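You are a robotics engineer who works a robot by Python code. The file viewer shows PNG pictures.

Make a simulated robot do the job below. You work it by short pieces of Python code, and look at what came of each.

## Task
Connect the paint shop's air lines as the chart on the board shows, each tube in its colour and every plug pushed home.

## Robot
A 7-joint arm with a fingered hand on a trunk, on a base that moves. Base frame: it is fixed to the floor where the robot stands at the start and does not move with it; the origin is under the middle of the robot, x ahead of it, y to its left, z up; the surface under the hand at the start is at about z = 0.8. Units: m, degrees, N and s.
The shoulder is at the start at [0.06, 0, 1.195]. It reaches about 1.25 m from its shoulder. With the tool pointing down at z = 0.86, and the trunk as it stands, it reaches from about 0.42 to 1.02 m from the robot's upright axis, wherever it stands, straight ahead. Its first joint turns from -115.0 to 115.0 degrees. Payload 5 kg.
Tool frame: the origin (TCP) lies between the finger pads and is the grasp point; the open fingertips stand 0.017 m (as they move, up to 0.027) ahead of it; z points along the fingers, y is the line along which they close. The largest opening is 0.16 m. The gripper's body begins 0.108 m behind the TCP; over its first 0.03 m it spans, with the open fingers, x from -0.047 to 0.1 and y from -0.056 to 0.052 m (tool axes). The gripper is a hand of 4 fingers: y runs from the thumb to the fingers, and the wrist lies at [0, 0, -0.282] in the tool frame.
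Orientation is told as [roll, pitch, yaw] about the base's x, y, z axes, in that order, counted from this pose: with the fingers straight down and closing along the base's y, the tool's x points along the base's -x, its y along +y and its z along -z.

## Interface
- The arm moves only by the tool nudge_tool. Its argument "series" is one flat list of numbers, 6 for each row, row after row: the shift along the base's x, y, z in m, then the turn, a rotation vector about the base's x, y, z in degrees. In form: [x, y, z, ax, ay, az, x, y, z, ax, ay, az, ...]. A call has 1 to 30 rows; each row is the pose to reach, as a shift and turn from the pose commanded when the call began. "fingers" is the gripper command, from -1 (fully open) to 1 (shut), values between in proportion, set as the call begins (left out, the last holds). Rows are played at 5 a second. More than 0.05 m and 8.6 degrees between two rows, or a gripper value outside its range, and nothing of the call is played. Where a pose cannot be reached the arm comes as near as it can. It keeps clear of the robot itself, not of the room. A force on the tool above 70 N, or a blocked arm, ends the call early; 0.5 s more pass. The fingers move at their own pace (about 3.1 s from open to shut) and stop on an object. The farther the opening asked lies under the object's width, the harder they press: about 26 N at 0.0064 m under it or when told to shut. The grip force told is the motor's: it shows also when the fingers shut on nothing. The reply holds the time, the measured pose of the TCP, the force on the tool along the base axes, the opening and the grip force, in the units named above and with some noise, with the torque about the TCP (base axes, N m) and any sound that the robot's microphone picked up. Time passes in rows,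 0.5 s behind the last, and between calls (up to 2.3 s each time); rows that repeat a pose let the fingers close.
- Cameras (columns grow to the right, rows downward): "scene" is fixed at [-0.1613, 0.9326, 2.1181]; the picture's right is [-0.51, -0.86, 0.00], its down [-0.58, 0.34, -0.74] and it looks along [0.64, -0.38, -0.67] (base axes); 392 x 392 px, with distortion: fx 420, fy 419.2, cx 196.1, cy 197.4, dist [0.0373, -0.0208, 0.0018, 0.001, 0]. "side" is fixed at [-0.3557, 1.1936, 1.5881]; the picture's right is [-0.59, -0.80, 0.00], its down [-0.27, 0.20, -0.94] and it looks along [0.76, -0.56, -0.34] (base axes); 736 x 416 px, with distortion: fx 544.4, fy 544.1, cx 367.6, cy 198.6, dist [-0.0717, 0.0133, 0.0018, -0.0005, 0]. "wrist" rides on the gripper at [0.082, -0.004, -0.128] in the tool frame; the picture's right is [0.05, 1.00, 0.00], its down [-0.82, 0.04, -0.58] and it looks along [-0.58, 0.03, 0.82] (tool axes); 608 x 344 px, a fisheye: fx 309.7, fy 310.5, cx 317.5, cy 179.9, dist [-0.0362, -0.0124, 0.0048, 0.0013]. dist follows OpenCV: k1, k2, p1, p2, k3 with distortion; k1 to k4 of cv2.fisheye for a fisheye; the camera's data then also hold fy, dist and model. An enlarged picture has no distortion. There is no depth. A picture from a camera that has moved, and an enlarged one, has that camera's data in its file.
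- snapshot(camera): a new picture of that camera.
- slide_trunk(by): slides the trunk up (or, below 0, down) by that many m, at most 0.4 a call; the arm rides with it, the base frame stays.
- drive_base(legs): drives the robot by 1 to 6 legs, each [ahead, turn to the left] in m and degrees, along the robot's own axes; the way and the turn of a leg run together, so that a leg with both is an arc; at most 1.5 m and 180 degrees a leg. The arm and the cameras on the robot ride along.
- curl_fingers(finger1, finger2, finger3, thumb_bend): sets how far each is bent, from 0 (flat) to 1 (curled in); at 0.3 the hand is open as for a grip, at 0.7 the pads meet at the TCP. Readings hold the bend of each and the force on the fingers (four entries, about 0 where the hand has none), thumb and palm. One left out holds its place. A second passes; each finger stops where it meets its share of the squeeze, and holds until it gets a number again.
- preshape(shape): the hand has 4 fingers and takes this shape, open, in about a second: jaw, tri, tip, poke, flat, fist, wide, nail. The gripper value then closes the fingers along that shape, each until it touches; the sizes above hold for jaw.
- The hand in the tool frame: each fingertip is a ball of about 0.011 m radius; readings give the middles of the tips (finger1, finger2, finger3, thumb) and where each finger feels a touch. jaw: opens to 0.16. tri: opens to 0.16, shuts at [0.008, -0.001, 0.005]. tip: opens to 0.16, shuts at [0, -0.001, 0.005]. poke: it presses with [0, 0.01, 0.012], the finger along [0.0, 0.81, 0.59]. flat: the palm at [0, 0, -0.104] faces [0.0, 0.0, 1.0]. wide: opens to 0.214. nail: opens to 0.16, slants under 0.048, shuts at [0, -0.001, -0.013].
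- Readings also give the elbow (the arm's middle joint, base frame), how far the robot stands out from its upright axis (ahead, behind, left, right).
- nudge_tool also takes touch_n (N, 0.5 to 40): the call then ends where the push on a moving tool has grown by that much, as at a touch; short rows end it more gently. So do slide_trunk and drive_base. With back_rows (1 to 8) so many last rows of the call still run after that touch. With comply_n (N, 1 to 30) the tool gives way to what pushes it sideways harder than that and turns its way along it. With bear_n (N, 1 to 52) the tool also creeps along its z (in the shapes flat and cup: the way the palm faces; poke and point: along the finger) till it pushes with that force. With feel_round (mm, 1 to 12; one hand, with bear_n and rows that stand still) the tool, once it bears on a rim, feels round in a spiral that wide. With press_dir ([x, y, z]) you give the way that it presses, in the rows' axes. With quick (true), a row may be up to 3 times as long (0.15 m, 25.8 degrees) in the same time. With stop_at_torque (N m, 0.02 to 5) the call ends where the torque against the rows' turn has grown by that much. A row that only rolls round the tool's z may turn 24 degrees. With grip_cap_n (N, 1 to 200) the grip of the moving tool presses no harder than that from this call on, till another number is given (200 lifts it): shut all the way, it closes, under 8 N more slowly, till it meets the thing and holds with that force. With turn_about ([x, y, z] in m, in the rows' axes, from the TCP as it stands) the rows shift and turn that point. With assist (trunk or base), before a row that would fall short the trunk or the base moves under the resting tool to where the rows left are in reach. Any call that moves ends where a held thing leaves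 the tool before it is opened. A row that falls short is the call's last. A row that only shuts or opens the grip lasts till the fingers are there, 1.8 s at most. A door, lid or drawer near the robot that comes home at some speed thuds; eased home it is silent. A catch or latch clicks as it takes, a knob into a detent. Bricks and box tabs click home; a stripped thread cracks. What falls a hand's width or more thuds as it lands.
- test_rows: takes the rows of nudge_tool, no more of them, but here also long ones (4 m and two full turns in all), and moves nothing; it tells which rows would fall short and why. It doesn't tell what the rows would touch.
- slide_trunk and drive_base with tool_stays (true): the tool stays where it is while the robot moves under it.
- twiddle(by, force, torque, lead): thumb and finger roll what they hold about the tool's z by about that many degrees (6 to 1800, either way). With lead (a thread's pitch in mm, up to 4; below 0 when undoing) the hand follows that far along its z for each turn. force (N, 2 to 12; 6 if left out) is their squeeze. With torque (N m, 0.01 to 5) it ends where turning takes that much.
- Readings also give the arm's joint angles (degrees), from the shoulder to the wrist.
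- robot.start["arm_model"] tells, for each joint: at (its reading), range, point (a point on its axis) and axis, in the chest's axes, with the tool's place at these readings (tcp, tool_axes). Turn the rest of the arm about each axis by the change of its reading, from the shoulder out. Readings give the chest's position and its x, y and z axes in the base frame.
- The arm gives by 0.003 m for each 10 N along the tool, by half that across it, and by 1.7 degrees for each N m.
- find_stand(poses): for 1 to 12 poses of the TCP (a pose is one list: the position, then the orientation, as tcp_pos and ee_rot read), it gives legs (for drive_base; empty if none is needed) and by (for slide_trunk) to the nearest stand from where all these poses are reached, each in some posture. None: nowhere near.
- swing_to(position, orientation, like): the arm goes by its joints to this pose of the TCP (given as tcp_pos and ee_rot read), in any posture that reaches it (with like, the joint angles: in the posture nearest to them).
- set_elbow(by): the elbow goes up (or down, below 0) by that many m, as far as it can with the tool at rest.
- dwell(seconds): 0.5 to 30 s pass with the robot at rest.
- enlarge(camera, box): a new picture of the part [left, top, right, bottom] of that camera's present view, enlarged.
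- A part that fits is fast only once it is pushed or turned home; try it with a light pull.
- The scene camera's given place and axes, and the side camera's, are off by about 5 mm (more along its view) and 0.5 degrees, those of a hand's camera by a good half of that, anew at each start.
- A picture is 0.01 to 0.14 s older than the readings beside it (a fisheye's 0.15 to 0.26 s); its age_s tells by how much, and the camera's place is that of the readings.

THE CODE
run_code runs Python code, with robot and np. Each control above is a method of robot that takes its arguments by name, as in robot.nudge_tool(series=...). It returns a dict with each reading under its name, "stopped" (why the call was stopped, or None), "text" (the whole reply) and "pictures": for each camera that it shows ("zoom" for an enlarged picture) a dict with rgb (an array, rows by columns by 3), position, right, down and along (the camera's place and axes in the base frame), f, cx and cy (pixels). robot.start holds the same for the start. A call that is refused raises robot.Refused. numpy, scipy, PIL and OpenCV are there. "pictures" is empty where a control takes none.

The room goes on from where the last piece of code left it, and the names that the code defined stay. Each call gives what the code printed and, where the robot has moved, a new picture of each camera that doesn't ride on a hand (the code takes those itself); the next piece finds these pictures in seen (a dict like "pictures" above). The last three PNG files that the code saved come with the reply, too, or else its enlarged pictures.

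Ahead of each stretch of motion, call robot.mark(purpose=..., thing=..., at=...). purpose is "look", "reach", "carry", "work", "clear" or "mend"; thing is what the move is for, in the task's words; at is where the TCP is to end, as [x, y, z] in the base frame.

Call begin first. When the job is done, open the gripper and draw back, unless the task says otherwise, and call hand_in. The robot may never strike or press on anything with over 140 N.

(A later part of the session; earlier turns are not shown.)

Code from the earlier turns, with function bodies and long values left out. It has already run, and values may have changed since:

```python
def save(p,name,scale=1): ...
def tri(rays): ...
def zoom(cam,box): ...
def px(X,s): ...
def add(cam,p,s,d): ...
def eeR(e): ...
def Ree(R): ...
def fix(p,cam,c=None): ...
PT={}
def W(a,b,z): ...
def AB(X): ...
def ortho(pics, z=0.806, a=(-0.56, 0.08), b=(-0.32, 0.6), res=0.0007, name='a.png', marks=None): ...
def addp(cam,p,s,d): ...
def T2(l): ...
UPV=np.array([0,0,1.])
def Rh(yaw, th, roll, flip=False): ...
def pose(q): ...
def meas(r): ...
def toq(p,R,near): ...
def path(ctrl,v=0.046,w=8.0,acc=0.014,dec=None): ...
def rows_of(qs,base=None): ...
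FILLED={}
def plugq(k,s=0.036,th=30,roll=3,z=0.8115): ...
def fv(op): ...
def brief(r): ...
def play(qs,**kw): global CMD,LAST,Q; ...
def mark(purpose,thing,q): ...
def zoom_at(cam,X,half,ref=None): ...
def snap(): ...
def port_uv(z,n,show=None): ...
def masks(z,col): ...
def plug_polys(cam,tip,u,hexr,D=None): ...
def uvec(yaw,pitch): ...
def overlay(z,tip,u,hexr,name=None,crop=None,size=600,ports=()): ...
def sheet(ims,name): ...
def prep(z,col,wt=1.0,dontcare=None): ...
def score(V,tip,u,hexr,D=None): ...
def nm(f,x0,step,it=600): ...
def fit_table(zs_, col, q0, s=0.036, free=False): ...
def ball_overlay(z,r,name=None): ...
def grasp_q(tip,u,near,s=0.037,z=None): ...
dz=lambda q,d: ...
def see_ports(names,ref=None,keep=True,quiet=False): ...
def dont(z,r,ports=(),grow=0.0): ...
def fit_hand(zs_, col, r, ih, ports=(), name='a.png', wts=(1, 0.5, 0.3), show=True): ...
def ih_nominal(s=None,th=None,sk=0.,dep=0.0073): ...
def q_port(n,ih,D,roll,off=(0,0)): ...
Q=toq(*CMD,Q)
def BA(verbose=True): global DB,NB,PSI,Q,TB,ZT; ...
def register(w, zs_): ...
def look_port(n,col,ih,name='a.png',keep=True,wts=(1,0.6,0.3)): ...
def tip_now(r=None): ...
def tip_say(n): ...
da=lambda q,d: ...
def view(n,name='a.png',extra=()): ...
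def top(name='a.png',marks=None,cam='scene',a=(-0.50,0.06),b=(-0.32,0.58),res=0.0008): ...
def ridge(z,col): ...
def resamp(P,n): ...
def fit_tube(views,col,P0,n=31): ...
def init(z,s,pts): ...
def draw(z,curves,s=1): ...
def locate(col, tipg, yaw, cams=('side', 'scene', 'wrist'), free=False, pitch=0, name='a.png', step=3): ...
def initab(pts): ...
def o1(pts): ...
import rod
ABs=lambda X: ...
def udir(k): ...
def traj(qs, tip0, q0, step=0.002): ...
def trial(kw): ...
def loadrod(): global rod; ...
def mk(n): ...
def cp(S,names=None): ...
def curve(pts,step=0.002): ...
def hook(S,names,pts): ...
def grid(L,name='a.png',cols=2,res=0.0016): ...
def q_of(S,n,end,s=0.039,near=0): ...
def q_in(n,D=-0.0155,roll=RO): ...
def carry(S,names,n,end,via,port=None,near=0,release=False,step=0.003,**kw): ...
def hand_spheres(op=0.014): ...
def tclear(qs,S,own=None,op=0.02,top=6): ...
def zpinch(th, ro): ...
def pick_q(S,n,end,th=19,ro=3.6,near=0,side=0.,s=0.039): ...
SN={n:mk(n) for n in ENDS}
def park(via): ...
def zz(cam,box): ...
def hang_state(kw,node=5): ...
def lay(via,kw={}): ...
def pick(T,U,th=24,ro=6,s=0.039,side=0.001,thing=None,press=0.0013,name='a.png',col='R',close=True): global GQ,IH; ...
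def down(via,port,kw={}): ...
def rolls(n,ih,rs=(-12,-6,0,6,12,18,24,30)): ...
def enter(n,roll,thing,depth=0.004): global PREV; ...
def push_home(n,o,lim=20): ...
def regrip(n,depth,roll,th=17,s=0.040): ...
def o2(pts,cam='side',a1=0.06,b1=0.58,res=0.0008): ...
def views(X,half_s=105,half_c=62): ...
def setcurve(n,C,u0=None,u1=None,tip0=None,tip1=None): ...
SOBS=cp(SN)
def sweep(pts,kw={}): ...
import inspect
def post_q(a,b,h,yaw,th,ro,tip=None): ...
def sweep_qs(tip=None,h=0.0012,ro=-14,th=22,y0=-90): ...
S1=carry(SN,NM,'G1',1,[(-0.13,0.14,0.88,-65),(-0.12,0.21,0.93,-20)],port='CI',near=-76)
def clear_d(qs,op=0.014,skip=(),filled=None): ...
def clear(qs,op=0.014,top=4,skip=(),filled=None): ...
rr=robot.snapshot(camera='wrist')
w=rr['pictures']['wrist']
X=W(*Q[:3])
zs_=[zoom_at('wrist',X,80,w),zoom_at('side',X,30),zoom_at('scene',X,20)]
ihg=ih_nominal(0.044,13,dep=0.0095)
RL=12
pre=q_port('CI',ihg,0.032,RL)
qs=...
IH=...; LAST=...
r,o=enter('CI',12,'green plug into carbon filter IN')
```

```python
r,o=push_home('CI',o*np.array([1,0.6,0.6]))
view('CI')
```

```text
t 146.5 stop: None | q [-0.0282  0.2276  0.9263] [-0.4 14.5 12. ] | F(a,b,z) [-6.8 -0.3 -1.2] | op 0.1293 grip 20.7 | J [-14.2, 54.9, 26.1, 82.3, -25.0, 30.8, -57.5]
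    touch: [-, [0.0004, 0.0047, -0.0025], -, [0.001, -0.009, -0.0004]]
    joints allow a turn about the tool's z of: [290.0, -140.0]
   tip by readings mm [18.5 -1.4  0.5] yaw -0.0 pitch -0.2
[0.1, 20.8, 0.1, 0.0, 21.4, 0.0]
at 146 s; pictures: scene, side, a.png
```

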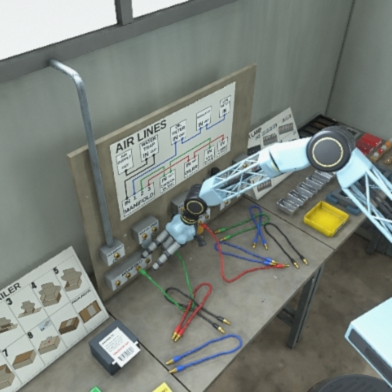

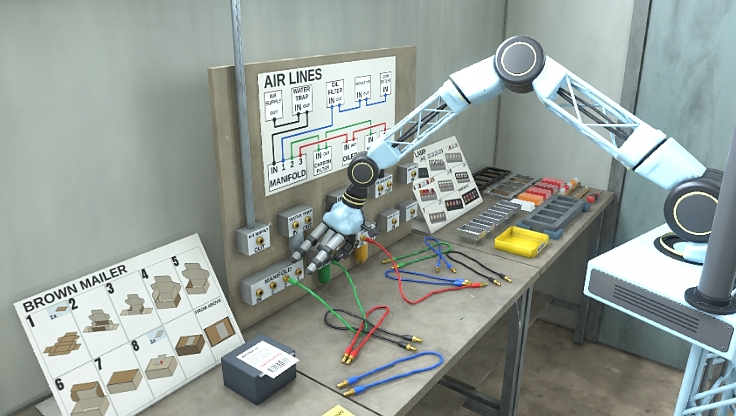

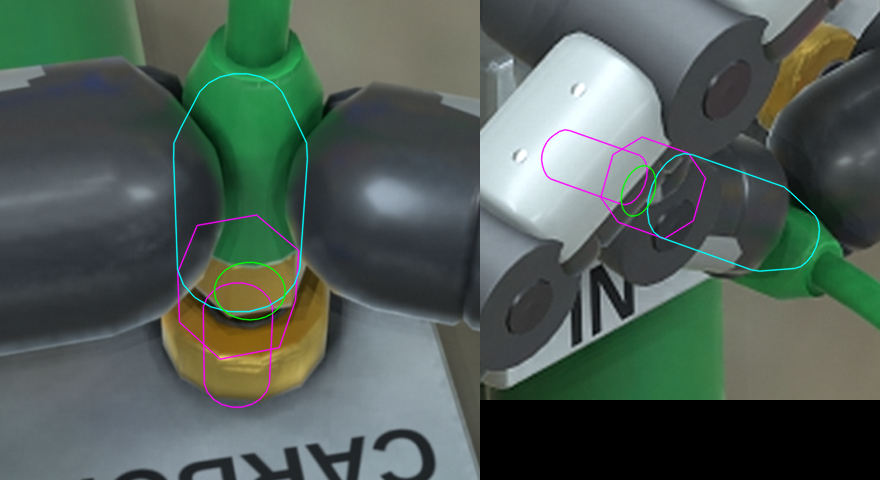

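```python
q0=Q.copy()
r=play([da(q0,0.0015*i) for i in range(1,5)],touch_n=16); print(r['finger forces'])
view('CI')
```

```text
t 147.8 stop: None | q [-0.0223  0.2284  0.9264] [-0.2 14.5 11.9] | F(a,b,z) [-9.5 -0.3 -0.7] | op 0.1293 grip 22.7 | J [-14.2, 55.4, 26.2, 81.1, -25.0, 31.5, -57.9]
    touch: [-, [0.003, 0.0034, -0.0021], [-0.0407, 0.0949, -0.0402], [0.0017, -0.0098, -0.0009]]
    joints allow a turn about the tool's z of: [290.0, -140.0]
[0.1, 20.8, 1.2, 0.0, 24.6, 0.0]
at 148 s; pictures: scene, side, a.png
```

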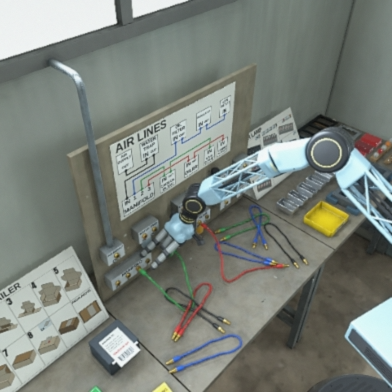

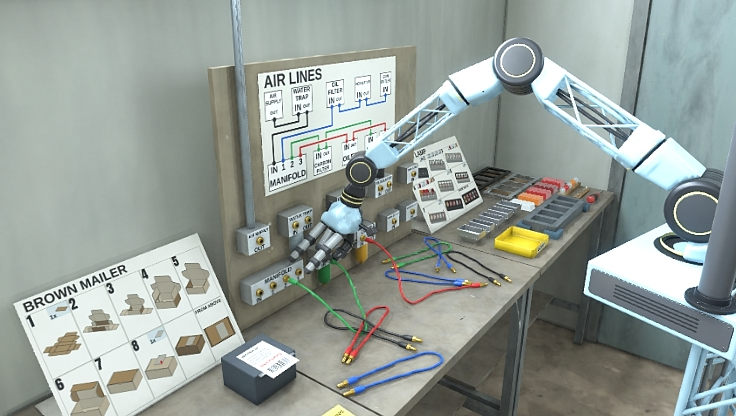

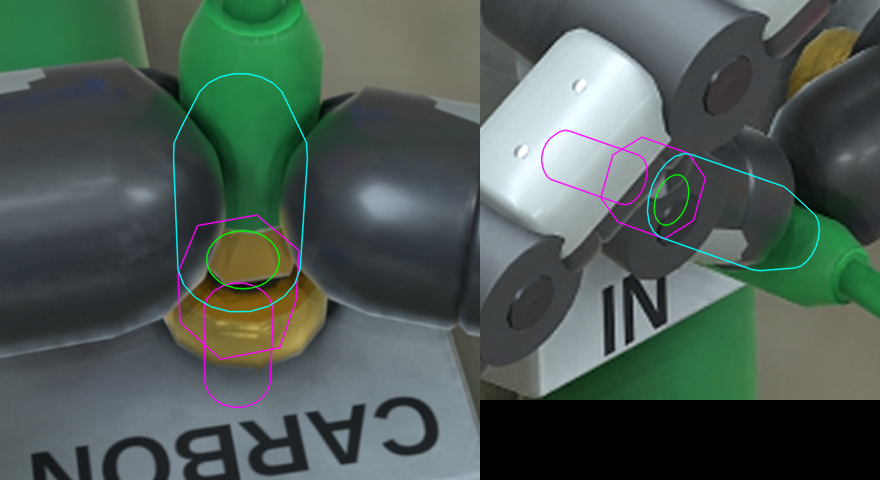

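```python
ih_=ih_nominal(0.035,14,dep=0.0099)
IH2,IC2=look_port('CI','G',ih_,keep=False)
print(LAST['fingertips'])
```

```text
reg ['M3'] mm [ 0.2  0.5 -0.1] deg [-0.01  0.    0.01] res 0.0
in hand: s 35.0 depth 13.6 side 2.1 | lean 18.8 skew 5.6 | score 410 [-1.4 -1.7 -3.4 -5.6 -4.8 90.2]
tip from port (a,b,z) mm [11.5 -2.8 -5. ] yaw -4.8 pitch -5.3
[[0.0303, 0.1234, -0.0141], [0.0009, 0.0106, -0.0119], [-0.0309, 0.1244, -0.0135], [0.0008, -0.0169, -0.0123]]
at 148 s; pictures: a.png
```

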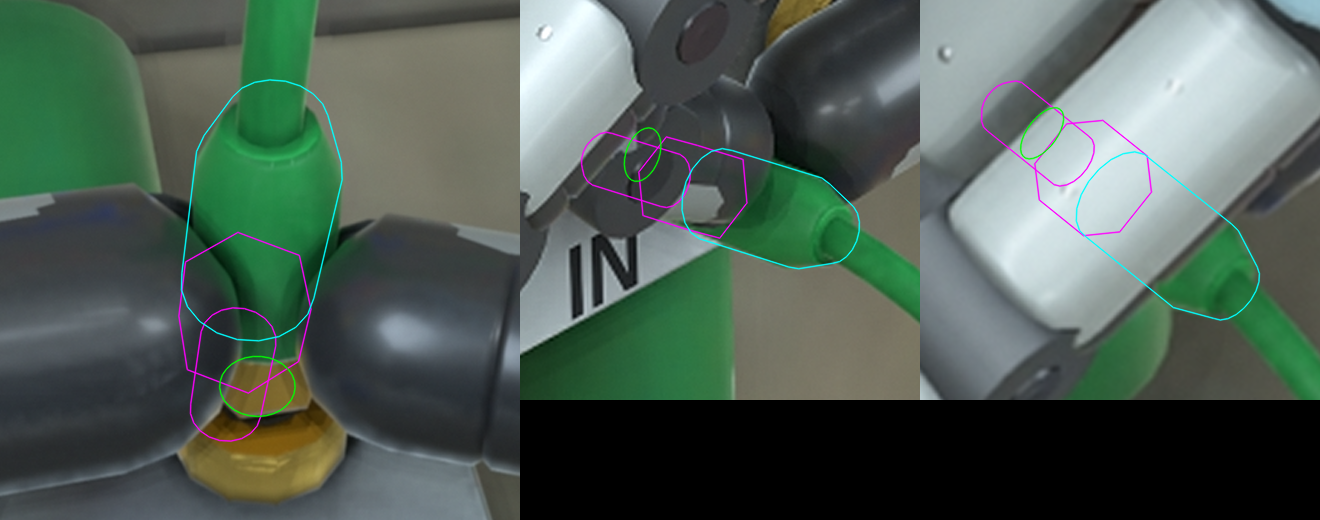

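```python
def best_eq(n,s=0.040,ths=(17,22,27,32),ros=range(-16,36,2),filled=None,extra=0.002):
    P_=AB(PT[n]); out=[]
    for th in ths:
        L=[(clear_d([np.array([0.0155+extra-s,P_[1]+0.002,P_[2]+0.0015,0,th,ro]),np.array([0.008-s,P_[1]+0.002,P_[2]+0.0015,0,th,ro])],0.012,(n,),filled)[0][1][0],ro) for ro in ros]
        d,ro=max(L); print(n,'th',th,'best roll',ro,clear(np.array([0.0155+extra-s,P_[1]+0.002,P_[2]+0.0015,0,th,ro]),0.012,3,(n,),filled),'| ok',[r_ for d_,r_ in L if d_>0.002])
best_eq('CI')
```

```text
CI th 17 best roll 14 f3-man 1@0, f3-bowlWT 1@0, th-portCO 12@0 | ok []
CI th 22 best roll 14 f3-man 3@0, f3-bowlWT 4@0, th-portCO 12@0 | ok [14, 16, 18]
CI th 27 best roll 14 f3-man 6@0, f3-bowlWT 7@0, th-portCO 13@0 | ok [12, 14, 16, 18, 20, 22, 24]
CI th 32 best roll 14 f3-man 8@0, f3-bowlWT 9@0, th-portCO 14@0 | ok [12, 14, 16, 18, 20, 22, 24, 26, 28, 30]
at 148 s; pictures: none, as the robot has not moved
```

```python
mark('work','green plug into carbon filter IN: pad grip, push home',np.r_[-0.0245,AB(PT['CI'])[1:],0,25,14])
r=regrip('CI',0.012,14,th=25,s=0.040)
w=snap(); save(zoom_at('wrist',W(*Q[:3]),80,w),'b.png',1)
```

```text
f3-man 7@0, f3-bowlWT 10@0, f1-tubeM2 18@0 | home f3-man 5@0, f3-bowlWT 7@0, th-portCO 15@0
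t 150.3 stop: None | q [-0.0274  0.2302  0.915 ] [ 0.  24.7 14.1] | F(a,b,z) [-0.4  0.7  0.2] | op 0.02 grip 0.0 | J [-18.6, 51.6, 18.1, 90.9, -28.0, 13.0, -50.5]
    joints allow a turn about the tool's z of: [300.0, -150.0]
t 152.1 stop: None | q [-0.0271  0.23    0.9153] [ 0.4 24.9 14.1] | F(a,b,z) [ 0.1  0.1 -0.5] | op 0.0072 grip 26.4 | J [-18.2, 51.6, 18.5, 91.0, -28.1, 12.7, -50.8]
    mean force: [0.42, 0.27, 0.3]
    touch: [-, [-0.0005, 0.0063, -0.0115], [-0.0334, 0.111, 0.0039], [0.0003, -0.0075, -0.0126]]
    joints allow a turn about the tool's z of: [300.0, -150.0]
[0.0, 20.8, 2.4, 0.0, 21.1, 0.1] [-0.0009, 0.0133, -0.0116] [0.0001, -0.0175, -0.0152]
at 152 s; pictures: scene, side, b.png
```

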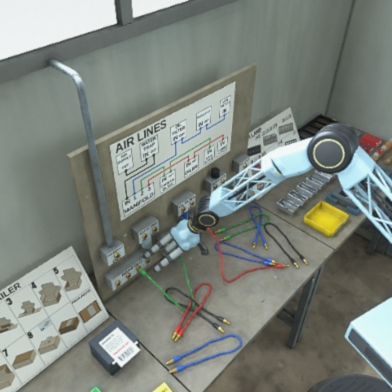

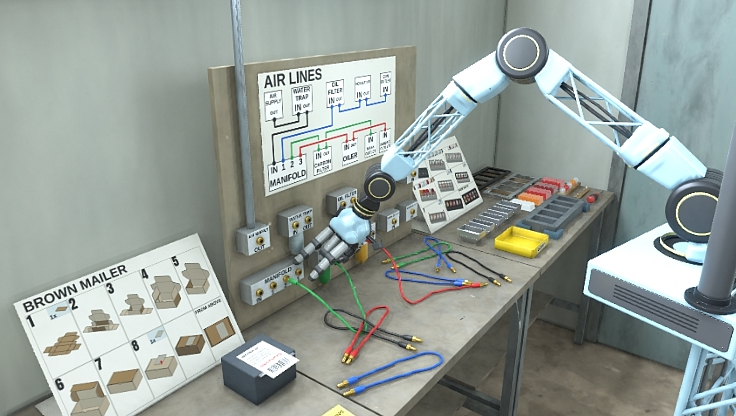

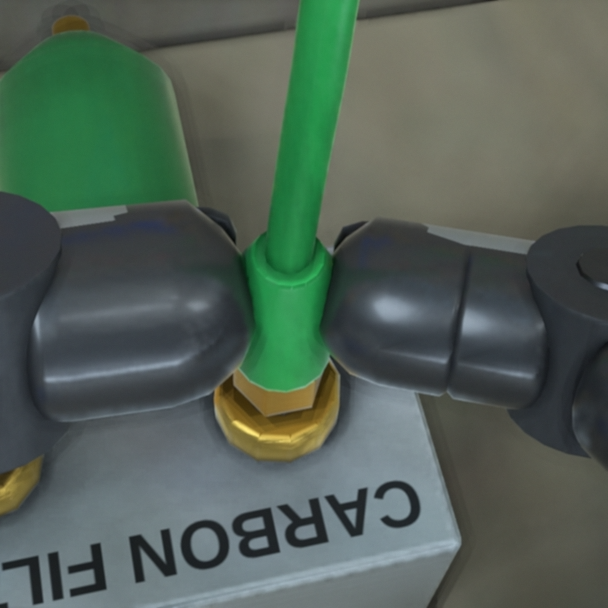

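```python
r=robot.curl_fingers(finger1=0.0,finger3=0.0); LAST=r; print(r['finger forces'])
q0=Q.copy()
r=play([da(q0,0.0016*i) for i in range(1,7)],touch_n=22); print(r['finger forces'])
def pull(r):
    qh=Q.copy(); back=-np.dot(r['force'],NB)*0.0004+0.0028
    return play([da(qh,-back*i/3) for i in(1,2,3)])
if 'snap' in r['text']:
    r=pull(r)
w=snap(); save(zoom_at('wrist',W(*Q[:3]),80,w),'b.png',1)
```

```text
[0.0, 21.8, 0.1, 0.0, 21.9, 0.0]
t 154.5 stop: None | q [-0.0244  0.2307  0.9163] [ 0.  24.8 13.9] | F(a,b,z) [-14.2  -1.2   0.8] | op 0.1318 grip 24.2 | J [-18.5, 52.1, 18.3, 90.0, -28.1, 13.5, -50.6]
    touch: [-, [0.0, 0.0063, -0.0125], -, [-0.0008, -0.0077, -0.0142]]
    joints allow a turn about the tool's z of: [300.0, -150.0]
    heard: snap
[0.1, 23.5, 0.1, 0.0, 24.7, 0.0]
t 155.6 stop: None | q [-0.0255  0.2303  0.9169] [ 0.  24.8 13.9] | F(a,b,z) [2.5 0.1 0.4] | op 0.1319 grip 21.3 | J [-18.6, 51.7, 18.2, 90.4, -28.1, 13.2, -50.5]
    touch: [-, [0.0001, 0.0051, -0.0124], -, [0.0013, -0.0081, -0.0125]]
    joints allow a turn about the tool's z of: [300.0, -150.0]
at 156 s; pictures: scene, side, b.png
```

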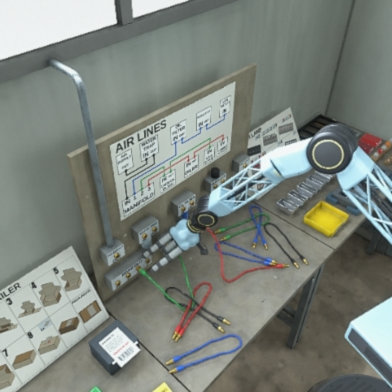

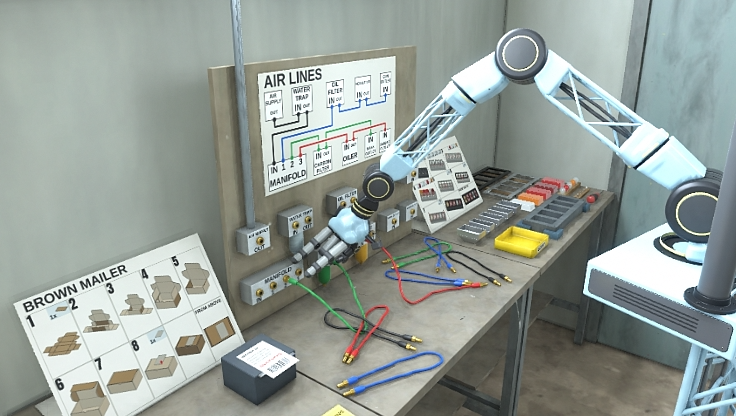

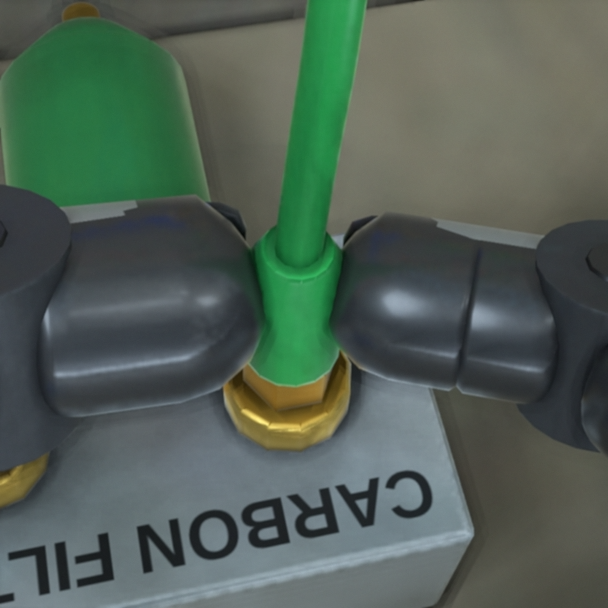

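```python
FILLED['CI']='G'
top('b.png',cam='side')
T,U,H=locate('R',(-0.338,-0.103,0.8066),-122,cams=('side','scene'),step=5)
save(zoom_at('side',W(-0.31,-0.08,0.81),55),'c.png',1)
```

```text
R tip [-0.3433 -0.0955  0.8068] yaw -130.3 pitch -0.3 score 1010
at 156 s; pictures: b.png, a.png, c.png
```

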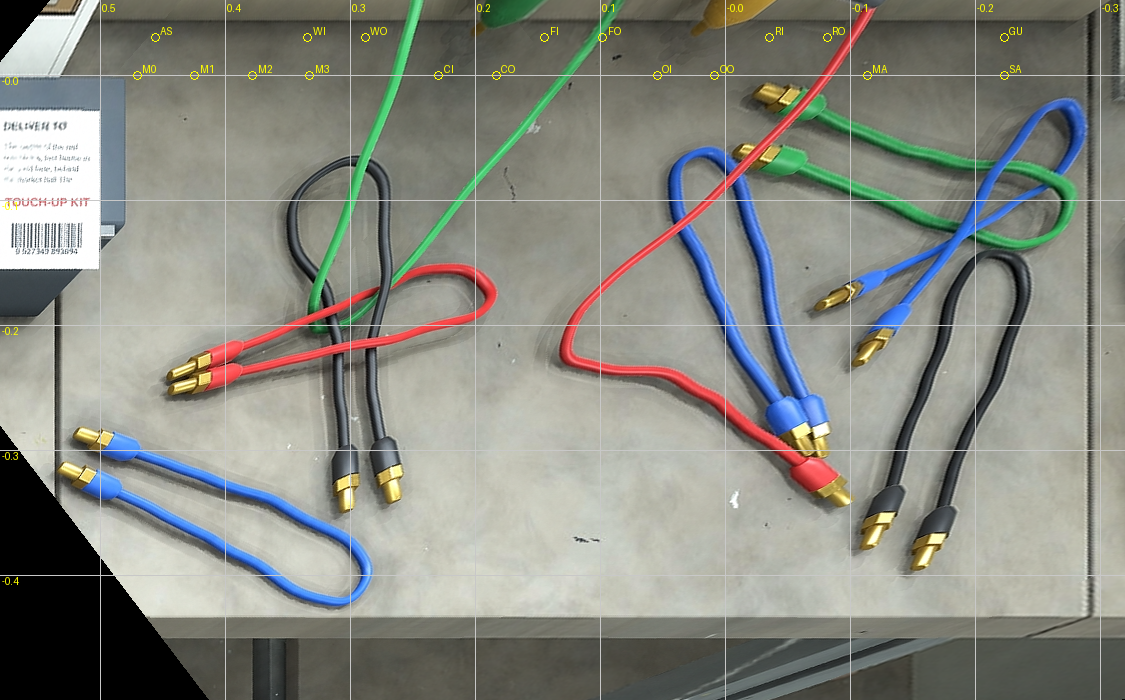

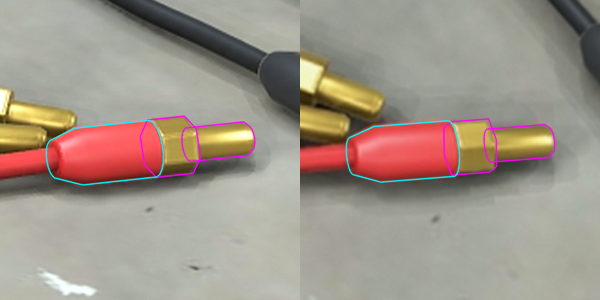

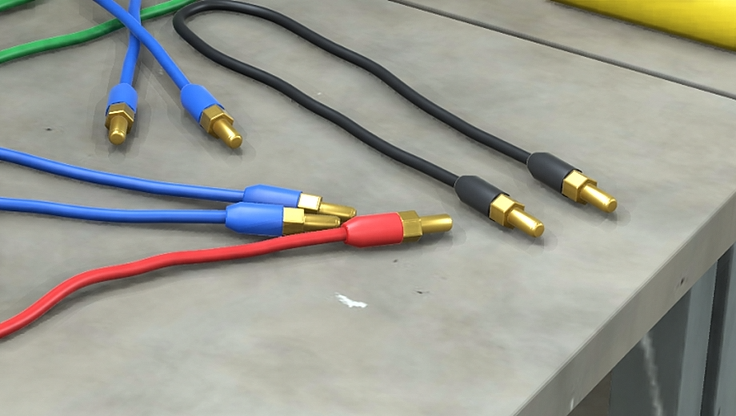

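```python
TR,UR=T,U
Tb1,Ub1,_=locate('B',(-0.304,-0.066,0.8066),-148,cams=('side','scene'),step=3,name='a.png')
Tb2,Ub2,_=locate('B',(-0.305,-0.078,0.8066),-165,cams=('side','scene'),step=3,name='b.png')
Tk1,Uk1,_=locate('K',(-0.378,-0.114,0.8066),160,cams=('side','scene'),step=3,name='c.png')
l=np.cross(UPV,UR)
for nme,(t,u) in dict(b1=(Tb1,Ub1),b2=(Tb2,Ub2),k=(Tk1,Uk1)).items():
    print(nme,[np.round([-(t-u*s-TR)@UR*1e3,(t-u*s-TR)@l*1e3],1).tolist() for s in(0,0.0155,0.045)])
print(AB(Tb1),SN['B2'].X[[0,1,-2,-1]],SN['R2'].X[[-2,-1]],SN['K2'].X[[0,-1]])
```

```text
B tip [-0.3038 -0.0664  0.807 ] yaw -147.3 pitch 0.6 score 943
B tip [-0.3034 -0.0669  0.8068] yaw -146.5 pitch 0.3 score 942
K tip [-0.378  -0.1132  0.8066] yaw 159.2 pitch 0.0 score 635
b1 [[47.7, 11.3], [62.6, 15.8], [90.8, 24.4]]
b2 [[47.6, 11.9], [62.5, 16.3], [90.8, 24.5]]
k [[-36.0, -15.0], [-30.8, -0.4], [-20.9, 27.4]]
[-0.3038 -0.0664  0.807 ] [[-0.3008 -0.0681  0.8116]
 [-0.2592 -0.0407  0.807 ]
 [-0.2569 -0.0607  0.8069]
 [-0.3043 -0.0755  0.8121]] [[-0.3025 -0.0612  0.8065]
 [-0.3316 -0.1018  0.8057]] [[-0.3786 -0.1114  0.8058]
 [-0.3957 -0.1522  0.8058]]
at 156 s; pictures: a.png, b.png, c.png
```

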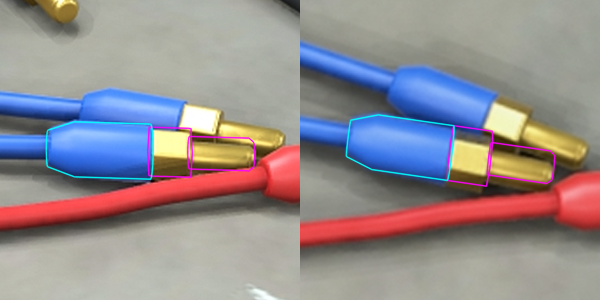

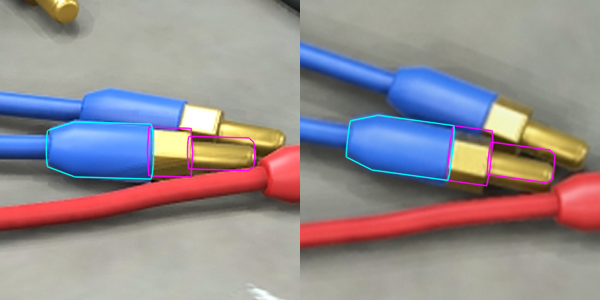

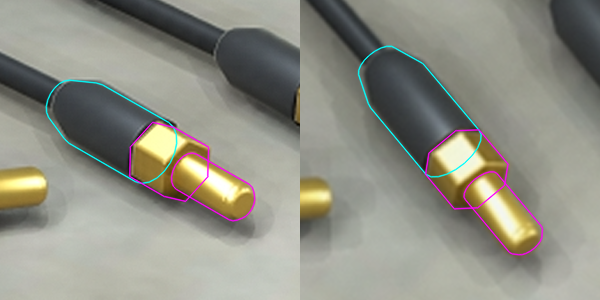

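```python
def plug_pts(T,U): return [T,T-U*0.05]
def refit(n,col,pix,X,t0=None,t1=None,hs=105,hc=62):
    P0=o2(pix); V=views(X,hs,hc)
    if t0 is not None: P0=[t0[0]-t0[1]*0.05]+P0
    if t1 is not None: P0=P0+[t1[0]-t1[1]*0.05]
    C=fit_tube(V,col,P0)
    return C
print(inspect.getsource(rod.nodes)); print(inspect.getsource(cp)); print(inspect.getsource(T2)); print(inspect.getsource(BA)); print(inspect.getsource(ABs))
print({k:(v.pin) for k,v in SN.items()}); print(S1['G1'].pin)
print(SOBS.keys())
```

```text
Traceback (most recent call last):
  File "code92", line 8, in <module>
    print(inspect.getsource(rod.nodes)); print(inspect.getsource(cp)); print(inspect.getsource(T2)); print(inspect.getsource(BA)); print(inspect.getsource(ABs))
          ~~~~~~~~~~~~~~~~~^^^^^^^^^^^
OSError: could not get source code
at 156 s; pictures: none, as the robot has not moved
```

```python
X=W(-0.18,0.31,0.82)
save(zoom_at('side',X,70),'a.png',2); save(zoom_at('scene',X,45),'b.png',3)
top('c.png',cam='scene')
```

```text
at 156 s; pictures: a.png, b.png, c.png
```

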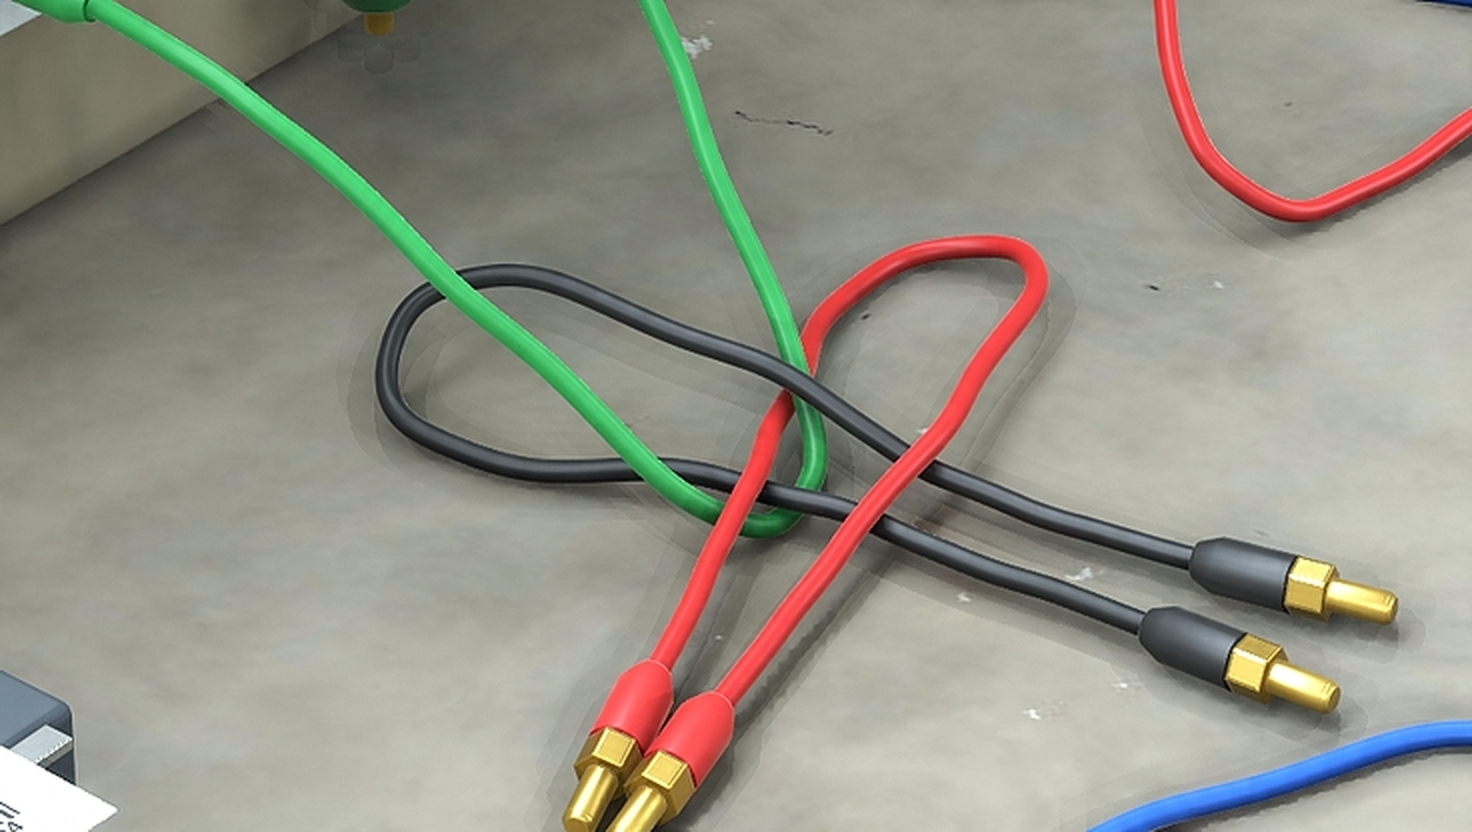

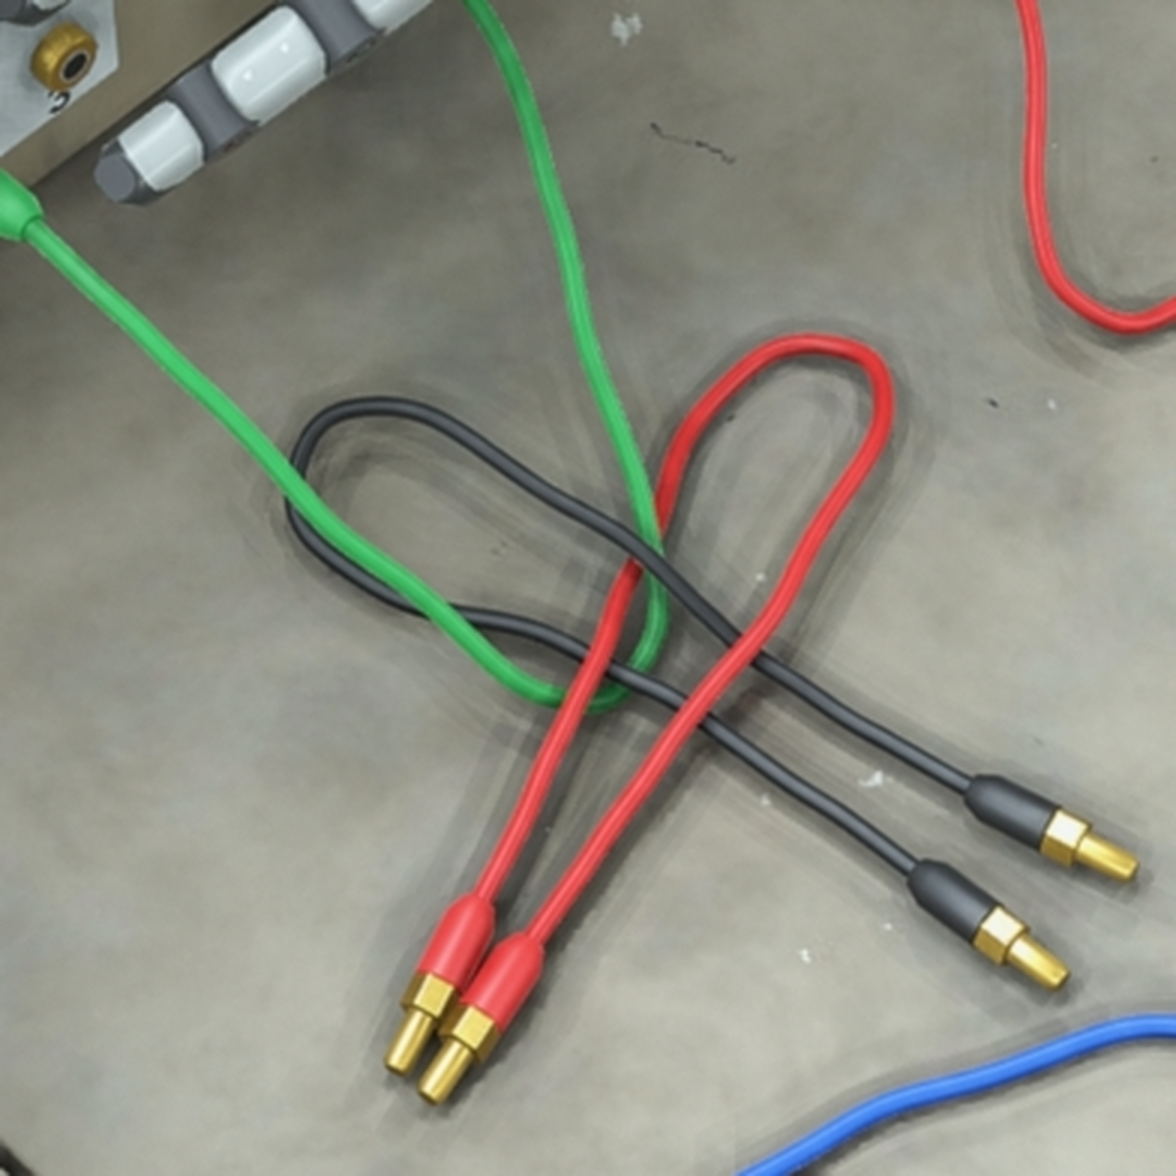

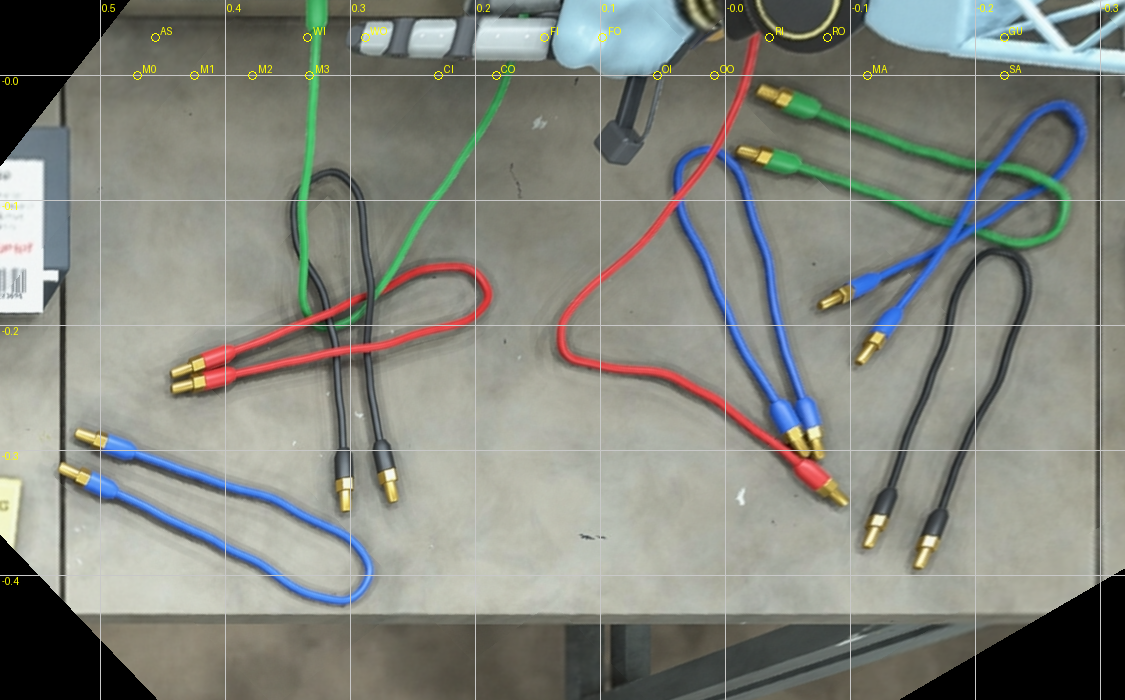

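```python
def UB(U): return np.array([U@NB,U@TB,U[2]])
def retrace(n,col,pix,cam='scene',hs=110,hc=66,P0=None,P1=None):
    # pix: top-view pixels from the rear of plug 0 to the rear of plug 1; P0,P1: (tip,u) of the plugs if known
    P=o2(pix,cam)
    if P0 is not None: P=[P0[0]-P0[1]*0.05]+P
    if P1 is not None: P=P+[P1[0]-P1[1]*0.05]
    X=np.mean(P,axis=0); C=fit_tube(views(X,hs,hc),col,P)
    setcurve(n,C,None if P0 is None else UB(P0[1]),None if P1 is None else UB(P1[1]),None if P0 is None else AB(P0[0]),None if P1 is None else AB(P1[0]))
    return C
port=lambda n:(PT[n]+NB*0.0155,NB.copy())
Ra=locate('R',(-0.239,0.444,0.8066),105,cams=('side','scene'),name=None)[:2]
Rb=locate('R',(-0.252,0.444,0.8066),103,cams=('side','scene'),name=None)[:2]
Ka=locate('K',(-0.341,0.265,0.8066),-170,cams=('side','scene'),name=None)[:2]
Kb=locate('K',(-0.349,0.303,0.8066),-178,cams=('side','scene'),name=None)[:2]
SN.update({k:S1[k] for k in('G1','R1','K1')})
C=retrace('R1','R',[(270,340,12),(320,320,22),(370,298,20),(410,277,14),(460,266,10),(488,290,10),(465,320,14),(400,341,24),(340,351,24),(280,364,14)],P0=Ra,P1=Rb)
C=retrace('K1','K',[(376,400,12),(370,340,20),(370,280,28),(365,215,20),(350,180,14),(325,172,12),(297,195,10),(300,240,10),(325,295,14),(340,360,14),(343,420,8)],P0=Ka,P1=Kb)
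C=retrace('G1','G',[(313,80,100),(305,160,70),(302,240,40),(304,300,16),(325,324,8),(360,312,12),(385,280,26),(420,210,50),(470,140,80),(500,90,100)],P0=port('M2'),P1=port('CI'))
C=retrace('R2','R',[(745,80,100),(700,165,75),(645,240,45),(585,295,20),(562,345,5),(600,368,4),(670,376,4),(730,410,4),(770,442,6)],P0=port('OI'),P1=(TR,UR))
grid([SN],cols=1,res=0.0008)
```

```text
R tip [-0.2388  0.4424  0.8041] yaw 109.4 pitch -6.2 score 848
R tip [-0.2511  0.4429  0.8054] yaw 102.6 pitch -3.6 score 881
K tip [-0.3415  0.2656  0.8068] yaw -165.9 pitch 0.2 score 419
K tip [-0.349   0.3039  0.807 ] yaw -177.2 pitch 0.6 score 435
R length 0.458 z mm [10, 10, 10, 9, 8, 8, 10, 13, 17, 16, 11, 5, 3, 3, 4, 6, 8, 11, 13, 15, 16, 16, 16, 14, 13, 12, 10, 9, 8, 8, 9]
K length 0.465 z mm [6, 5, 5, 6, 9, 16, 21, 22, 23, 24, 24, 26, 27, 26, 22, 17, 12, 7, 4, 3, 3, 5, 8, 12, 15, 14, 7, 5, 6, 6, 6]
G length 0.451 z mm [115, 112, 108, 102, 96, 88, 80, 72, 63, 55, 46, 36, 25, 15, 9, 9, 12, 18, 28, 38, 48, 57, 65, 71, 77, 82, 86, 90, 96, 104, 116]
R length 0.453 z mm [111, 101, 95, 92, 91, 88, 85, 79, 72, 64, 55, 46, 36, 28, 20, 13, 7, 4, 3, 4, 6, 8, 8, 6, 6, 5, 5, 5, 5, 6, 7]
at 156 s; pictures: a.png
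```

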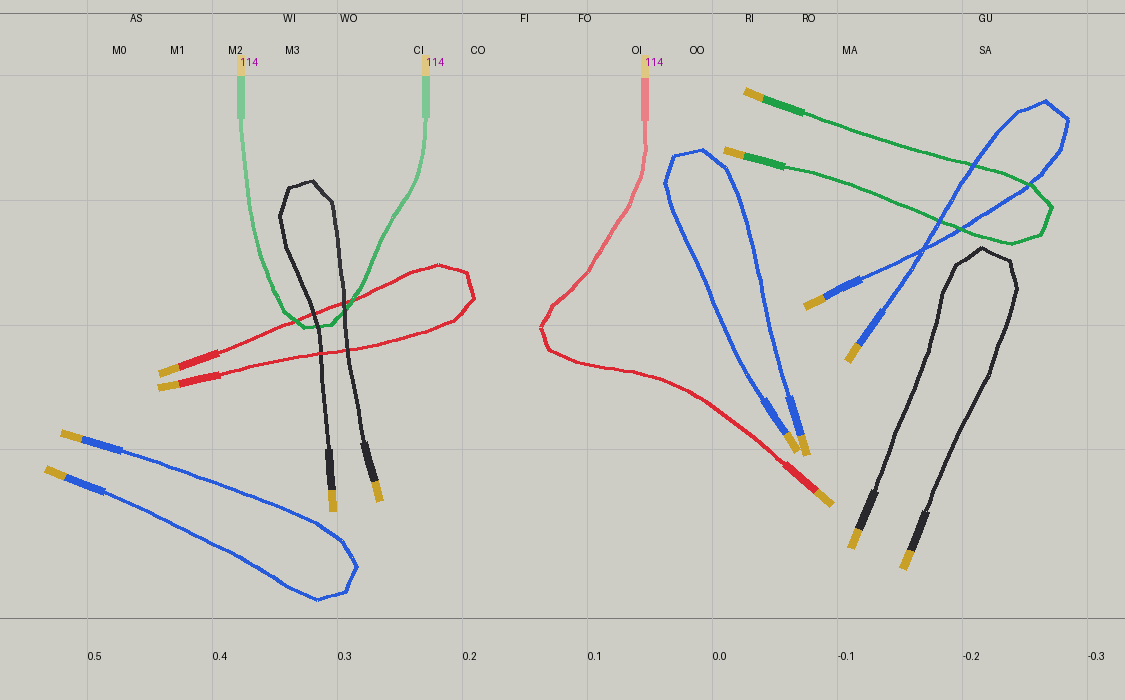

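```python
S2=carry(SN,['R2','G1','R1','K1'],'R2',1,[(-0.34,-0.02,0.90,-110),(-0.27,0.15,0.96,-50),(-0.17,0.30,0.96,-10)],port='M3',near=-130)
grid([SN,S2])
print(np.round(S2['R2'].X[::2],3))
best_eq('M3')
for s in(0.036,0.040):
  for ro in(12,14,16,20,24,28,32): print(s,ro,clear(q_port('M3',ih_nominal(s,13.5,dep=0.0098),-0.012,ro),0.006,3,('M3',)))
def q_rel(T,U,s,lat,near,th=17,ro=3.5,dyaw=0,h=0.):
    g=grasp_q(T,U,near,s=s); y=np.radians(g[3]); g[0]-=lat*np.sin(y); g[1]+=lat*np.cos(y); g[3]+=dyaw; g[4]=th; g[5]=ro; g[2]=zpinch(th,ro)+h; return g
oth={k:SN[k] for k in('B2','B3','K2','G2')}
for s,ro,th in((0.024,10,17),(0.022,8,12),(0.02,6,8),(0.024,4,5)):
    g=q_rel(TR,UR,s,0.0,-130,th=th,ro=ro,h=0.001); print(s,ro,th,g,tclear(g,oth,op=0.02))
for lat,dy in((-0.03,-8),(-0.04,-11),(-0.05,-14)):
    g=q_rel(TR,UR,0.039,lat,-130,dyaw=dy); print(lat,g,tclear(g,oth,op=0.02))
```

```text
[[ 0.004  0.056  0.914]
 [-0.069  0.063  0.91 ]
 [-0.097  0.101  0.899]
 [-0.109  0.146  0.887]
 [-0.125  0.19   0.874]
 [-0.16   0.213  0.859]
 [-0.145  0.186  0.871]
 [-0.119  0.223  0.884]
 [-0.102  0.267  0.894]
 [-0.078  0.307  0.906]
 [-0.037  0.331  0.915]]
M3 th 17 best roll 32 th-plugCI 7@0, f3-blkWT 10@0, f2tip-plugM2 11@0 | ok [18, 20, 22, 24, 26, 28, 30, 32, 34]
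M3 th 22 best roll 32 th-plugCI 8@0, f2tip-plugM2 11@0, th-tubeCI 12@0 | ok [18, 20, 22, 24, 26, 28, 30, 32, 34]
M3 th 27 best roll 32 th-plugCI 10@0, f2tip-plugM2 11@0, f2-plugM2 12@0 | ok [20, 22, 24, 26, 28, 30, 32, 34]
M3 th 32 best roll 34 f3-blkAS 11@0, f2tip-plugM2 12@0, th-plugCI 12@0 | ok [20, 22, 24, 26, 28, 30, 32, 34]
0.036 12 body-portWI 1@0, f3-man 3@0, body-portWO 6@0
0.036 14 body-portWI -0@0, body-portWO 5@0, f3-man 7@0
0.036 16 body-portWI -1@0, body-portWO 5@0, f3-portWI 8@0
0.036 20 body-portWI -1@0, body-portWO 4@0, f3-portWI 7@0
0.036 24 body-portWI 1@0, body-portWO 5@0, f3-blkWT 8@0
0.036 28 th-plugCI 5@0, body-portWI 5@0, body-portWO 6@0
0.036 32 body-portWO 3@0, th-plugCI 3@0, f3-blkWT 5@0
0.04 12 f3-man 5@0, body-portWI 5@0, f2-plugM2 8@0
0.04 14 body-portWI 4@0, f3-man 8@0, body-portWO 9@0
0.04 16 body-portWI 3@0, body-portWO 8@0, f2-plugM2 11@0
0.04 20 body-portWI 3@0, body-portWO 8@0, f3-portWI 11@0
0.04 24 body-portWI 4@0, th-plugCI 8@0, body-portWO 9@0
0.04 28 th-plugCI 5@0, body-portWI 8@0, th-tubeCI 9@0
0.04 32 th-plugCI 3@0, body-portWO 6@0, th-tubeCI 7@0
0.024 10 17 [  -0.3278   -0.0772    0.817  -130.3259   17.       10.    ] f2tip-B2[21] 4, f1-B3[20] 10
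0.022 8 12 [  -0.3291   -0.0787    0.816  -130.3259   12.        8.    ] f2tip-B2[21] 5, f1-B3[20] 8
0.02 6 8 [  -0.3304   -0.0802    0.815  -130.3259    8.        6.    ] f1-B3[20] 7, f2tip-B2[21] 7
0.024 4 5 [  -0.3278   -0.0772    0.8139 -130.3259    5.        4.    ] f1-B3[20] 1, f2tip-B2[21] 3
-0.03 [  -0.3409   -0.0463    0.8139 -138.3259   17.        3.5   ] f2-B2[21] -3, f2tip-B2[21] -2, f1-B3[21] 1, f3-K2[3] 12
-0.04 [  -0.3486   -0.0398    0.8139 -141.3259   17.        3.5   ] f2-B2[21] 3, f2tip-B2[21] 4, f1-B3[21] 9
-0.05 [  -0.3562   -0.0334    0.8139 -144.3259   17.        3.5   ] f2-B2[21] 11, f3-K2[2] 12
at 156 s; pictures: a.png
```

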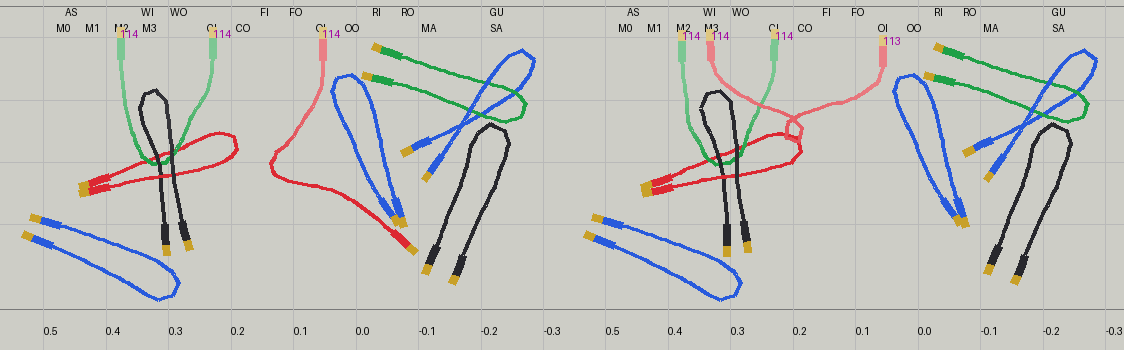

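```python
g0=q_rel(TR,UR,0.023,0.0,-130,th=14,ro=9,h=0.001); hv=dz(g0,0.03)
qs=path([Q,Q+[-0.010,-0.004,0.03,0,0,0],Q+[-0.07,-0.02,0.08,-15,-4,-2],np.r_[-0.26,0.02,0.98,-100,15,9],dz(hv,0.06),hv])
print(len(qs),clear(qs[1:],0.022,4,skip=('CI',)),'|',tclear(qs[2:],SN,own=('G1',1)))
print(robot.test_rows(series=rows_of(qs))['text'][:200])
mark('clear','green plug in carbon filter IN',qs[2])
r=play([Q],fingers=fv(0.021)); print(r['finger forces'])
mark('reach','red free plug',g0)
r=play(qs+[qs[-1]])
T,U,H=locate('R',AB(TR),-130.3,cams=('wrist',),step=3)
save(snap(),'b.png',2)
```

```text
21 f3-bowlWT 17@0, f3-blkWT 23@1, f3-portWO 28@0 | 
every row is in reach
fingertips at the last pose, as now bent (base frame): [[0.706, 0.06, 0.864], [0.59, 0.079, 0.848], [0.673, 0.01, 0.87], [0.563, 0.092, 0.847]]
t 156.9 stop: None | q [-0.0282  0.2299  0.9174] [ 0.1 24.7 14. ] | F(a,b,z) [ 0.5  0.4 -0.7] | op 0.0219 grip 0.2 | J [-18.6, 51.6, 18.2, 90.7, -28.1, 13.1, -50.5]
    mean force: [1.62, 0.01, 0.0]
    joints allow a turn about the tool's z of: [300.0, -150.0]
[0.1, 0.1, 0.1, 0.0, 0.0, 0.0]
t 161.6 stop: None | q [-0.3306 -0.0786  0.8472] [-130.5   14.     9. ] | F(a,b,z) [-0.2 -0.7 -1.4] | op 0.0219 grip 0.0 | J [-41.1, 46.3, -27.7, 122.3, 10.6, 19.0, 35.8]
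    joints allow a turn about the tool's z of: [190.0, -280.0]
R tip [-0.3433 -0.0918  0.8059] yaw -130.0 pitch -1.2 score 564
at 162 s; pictures: scene, side, a.png, b.png
```

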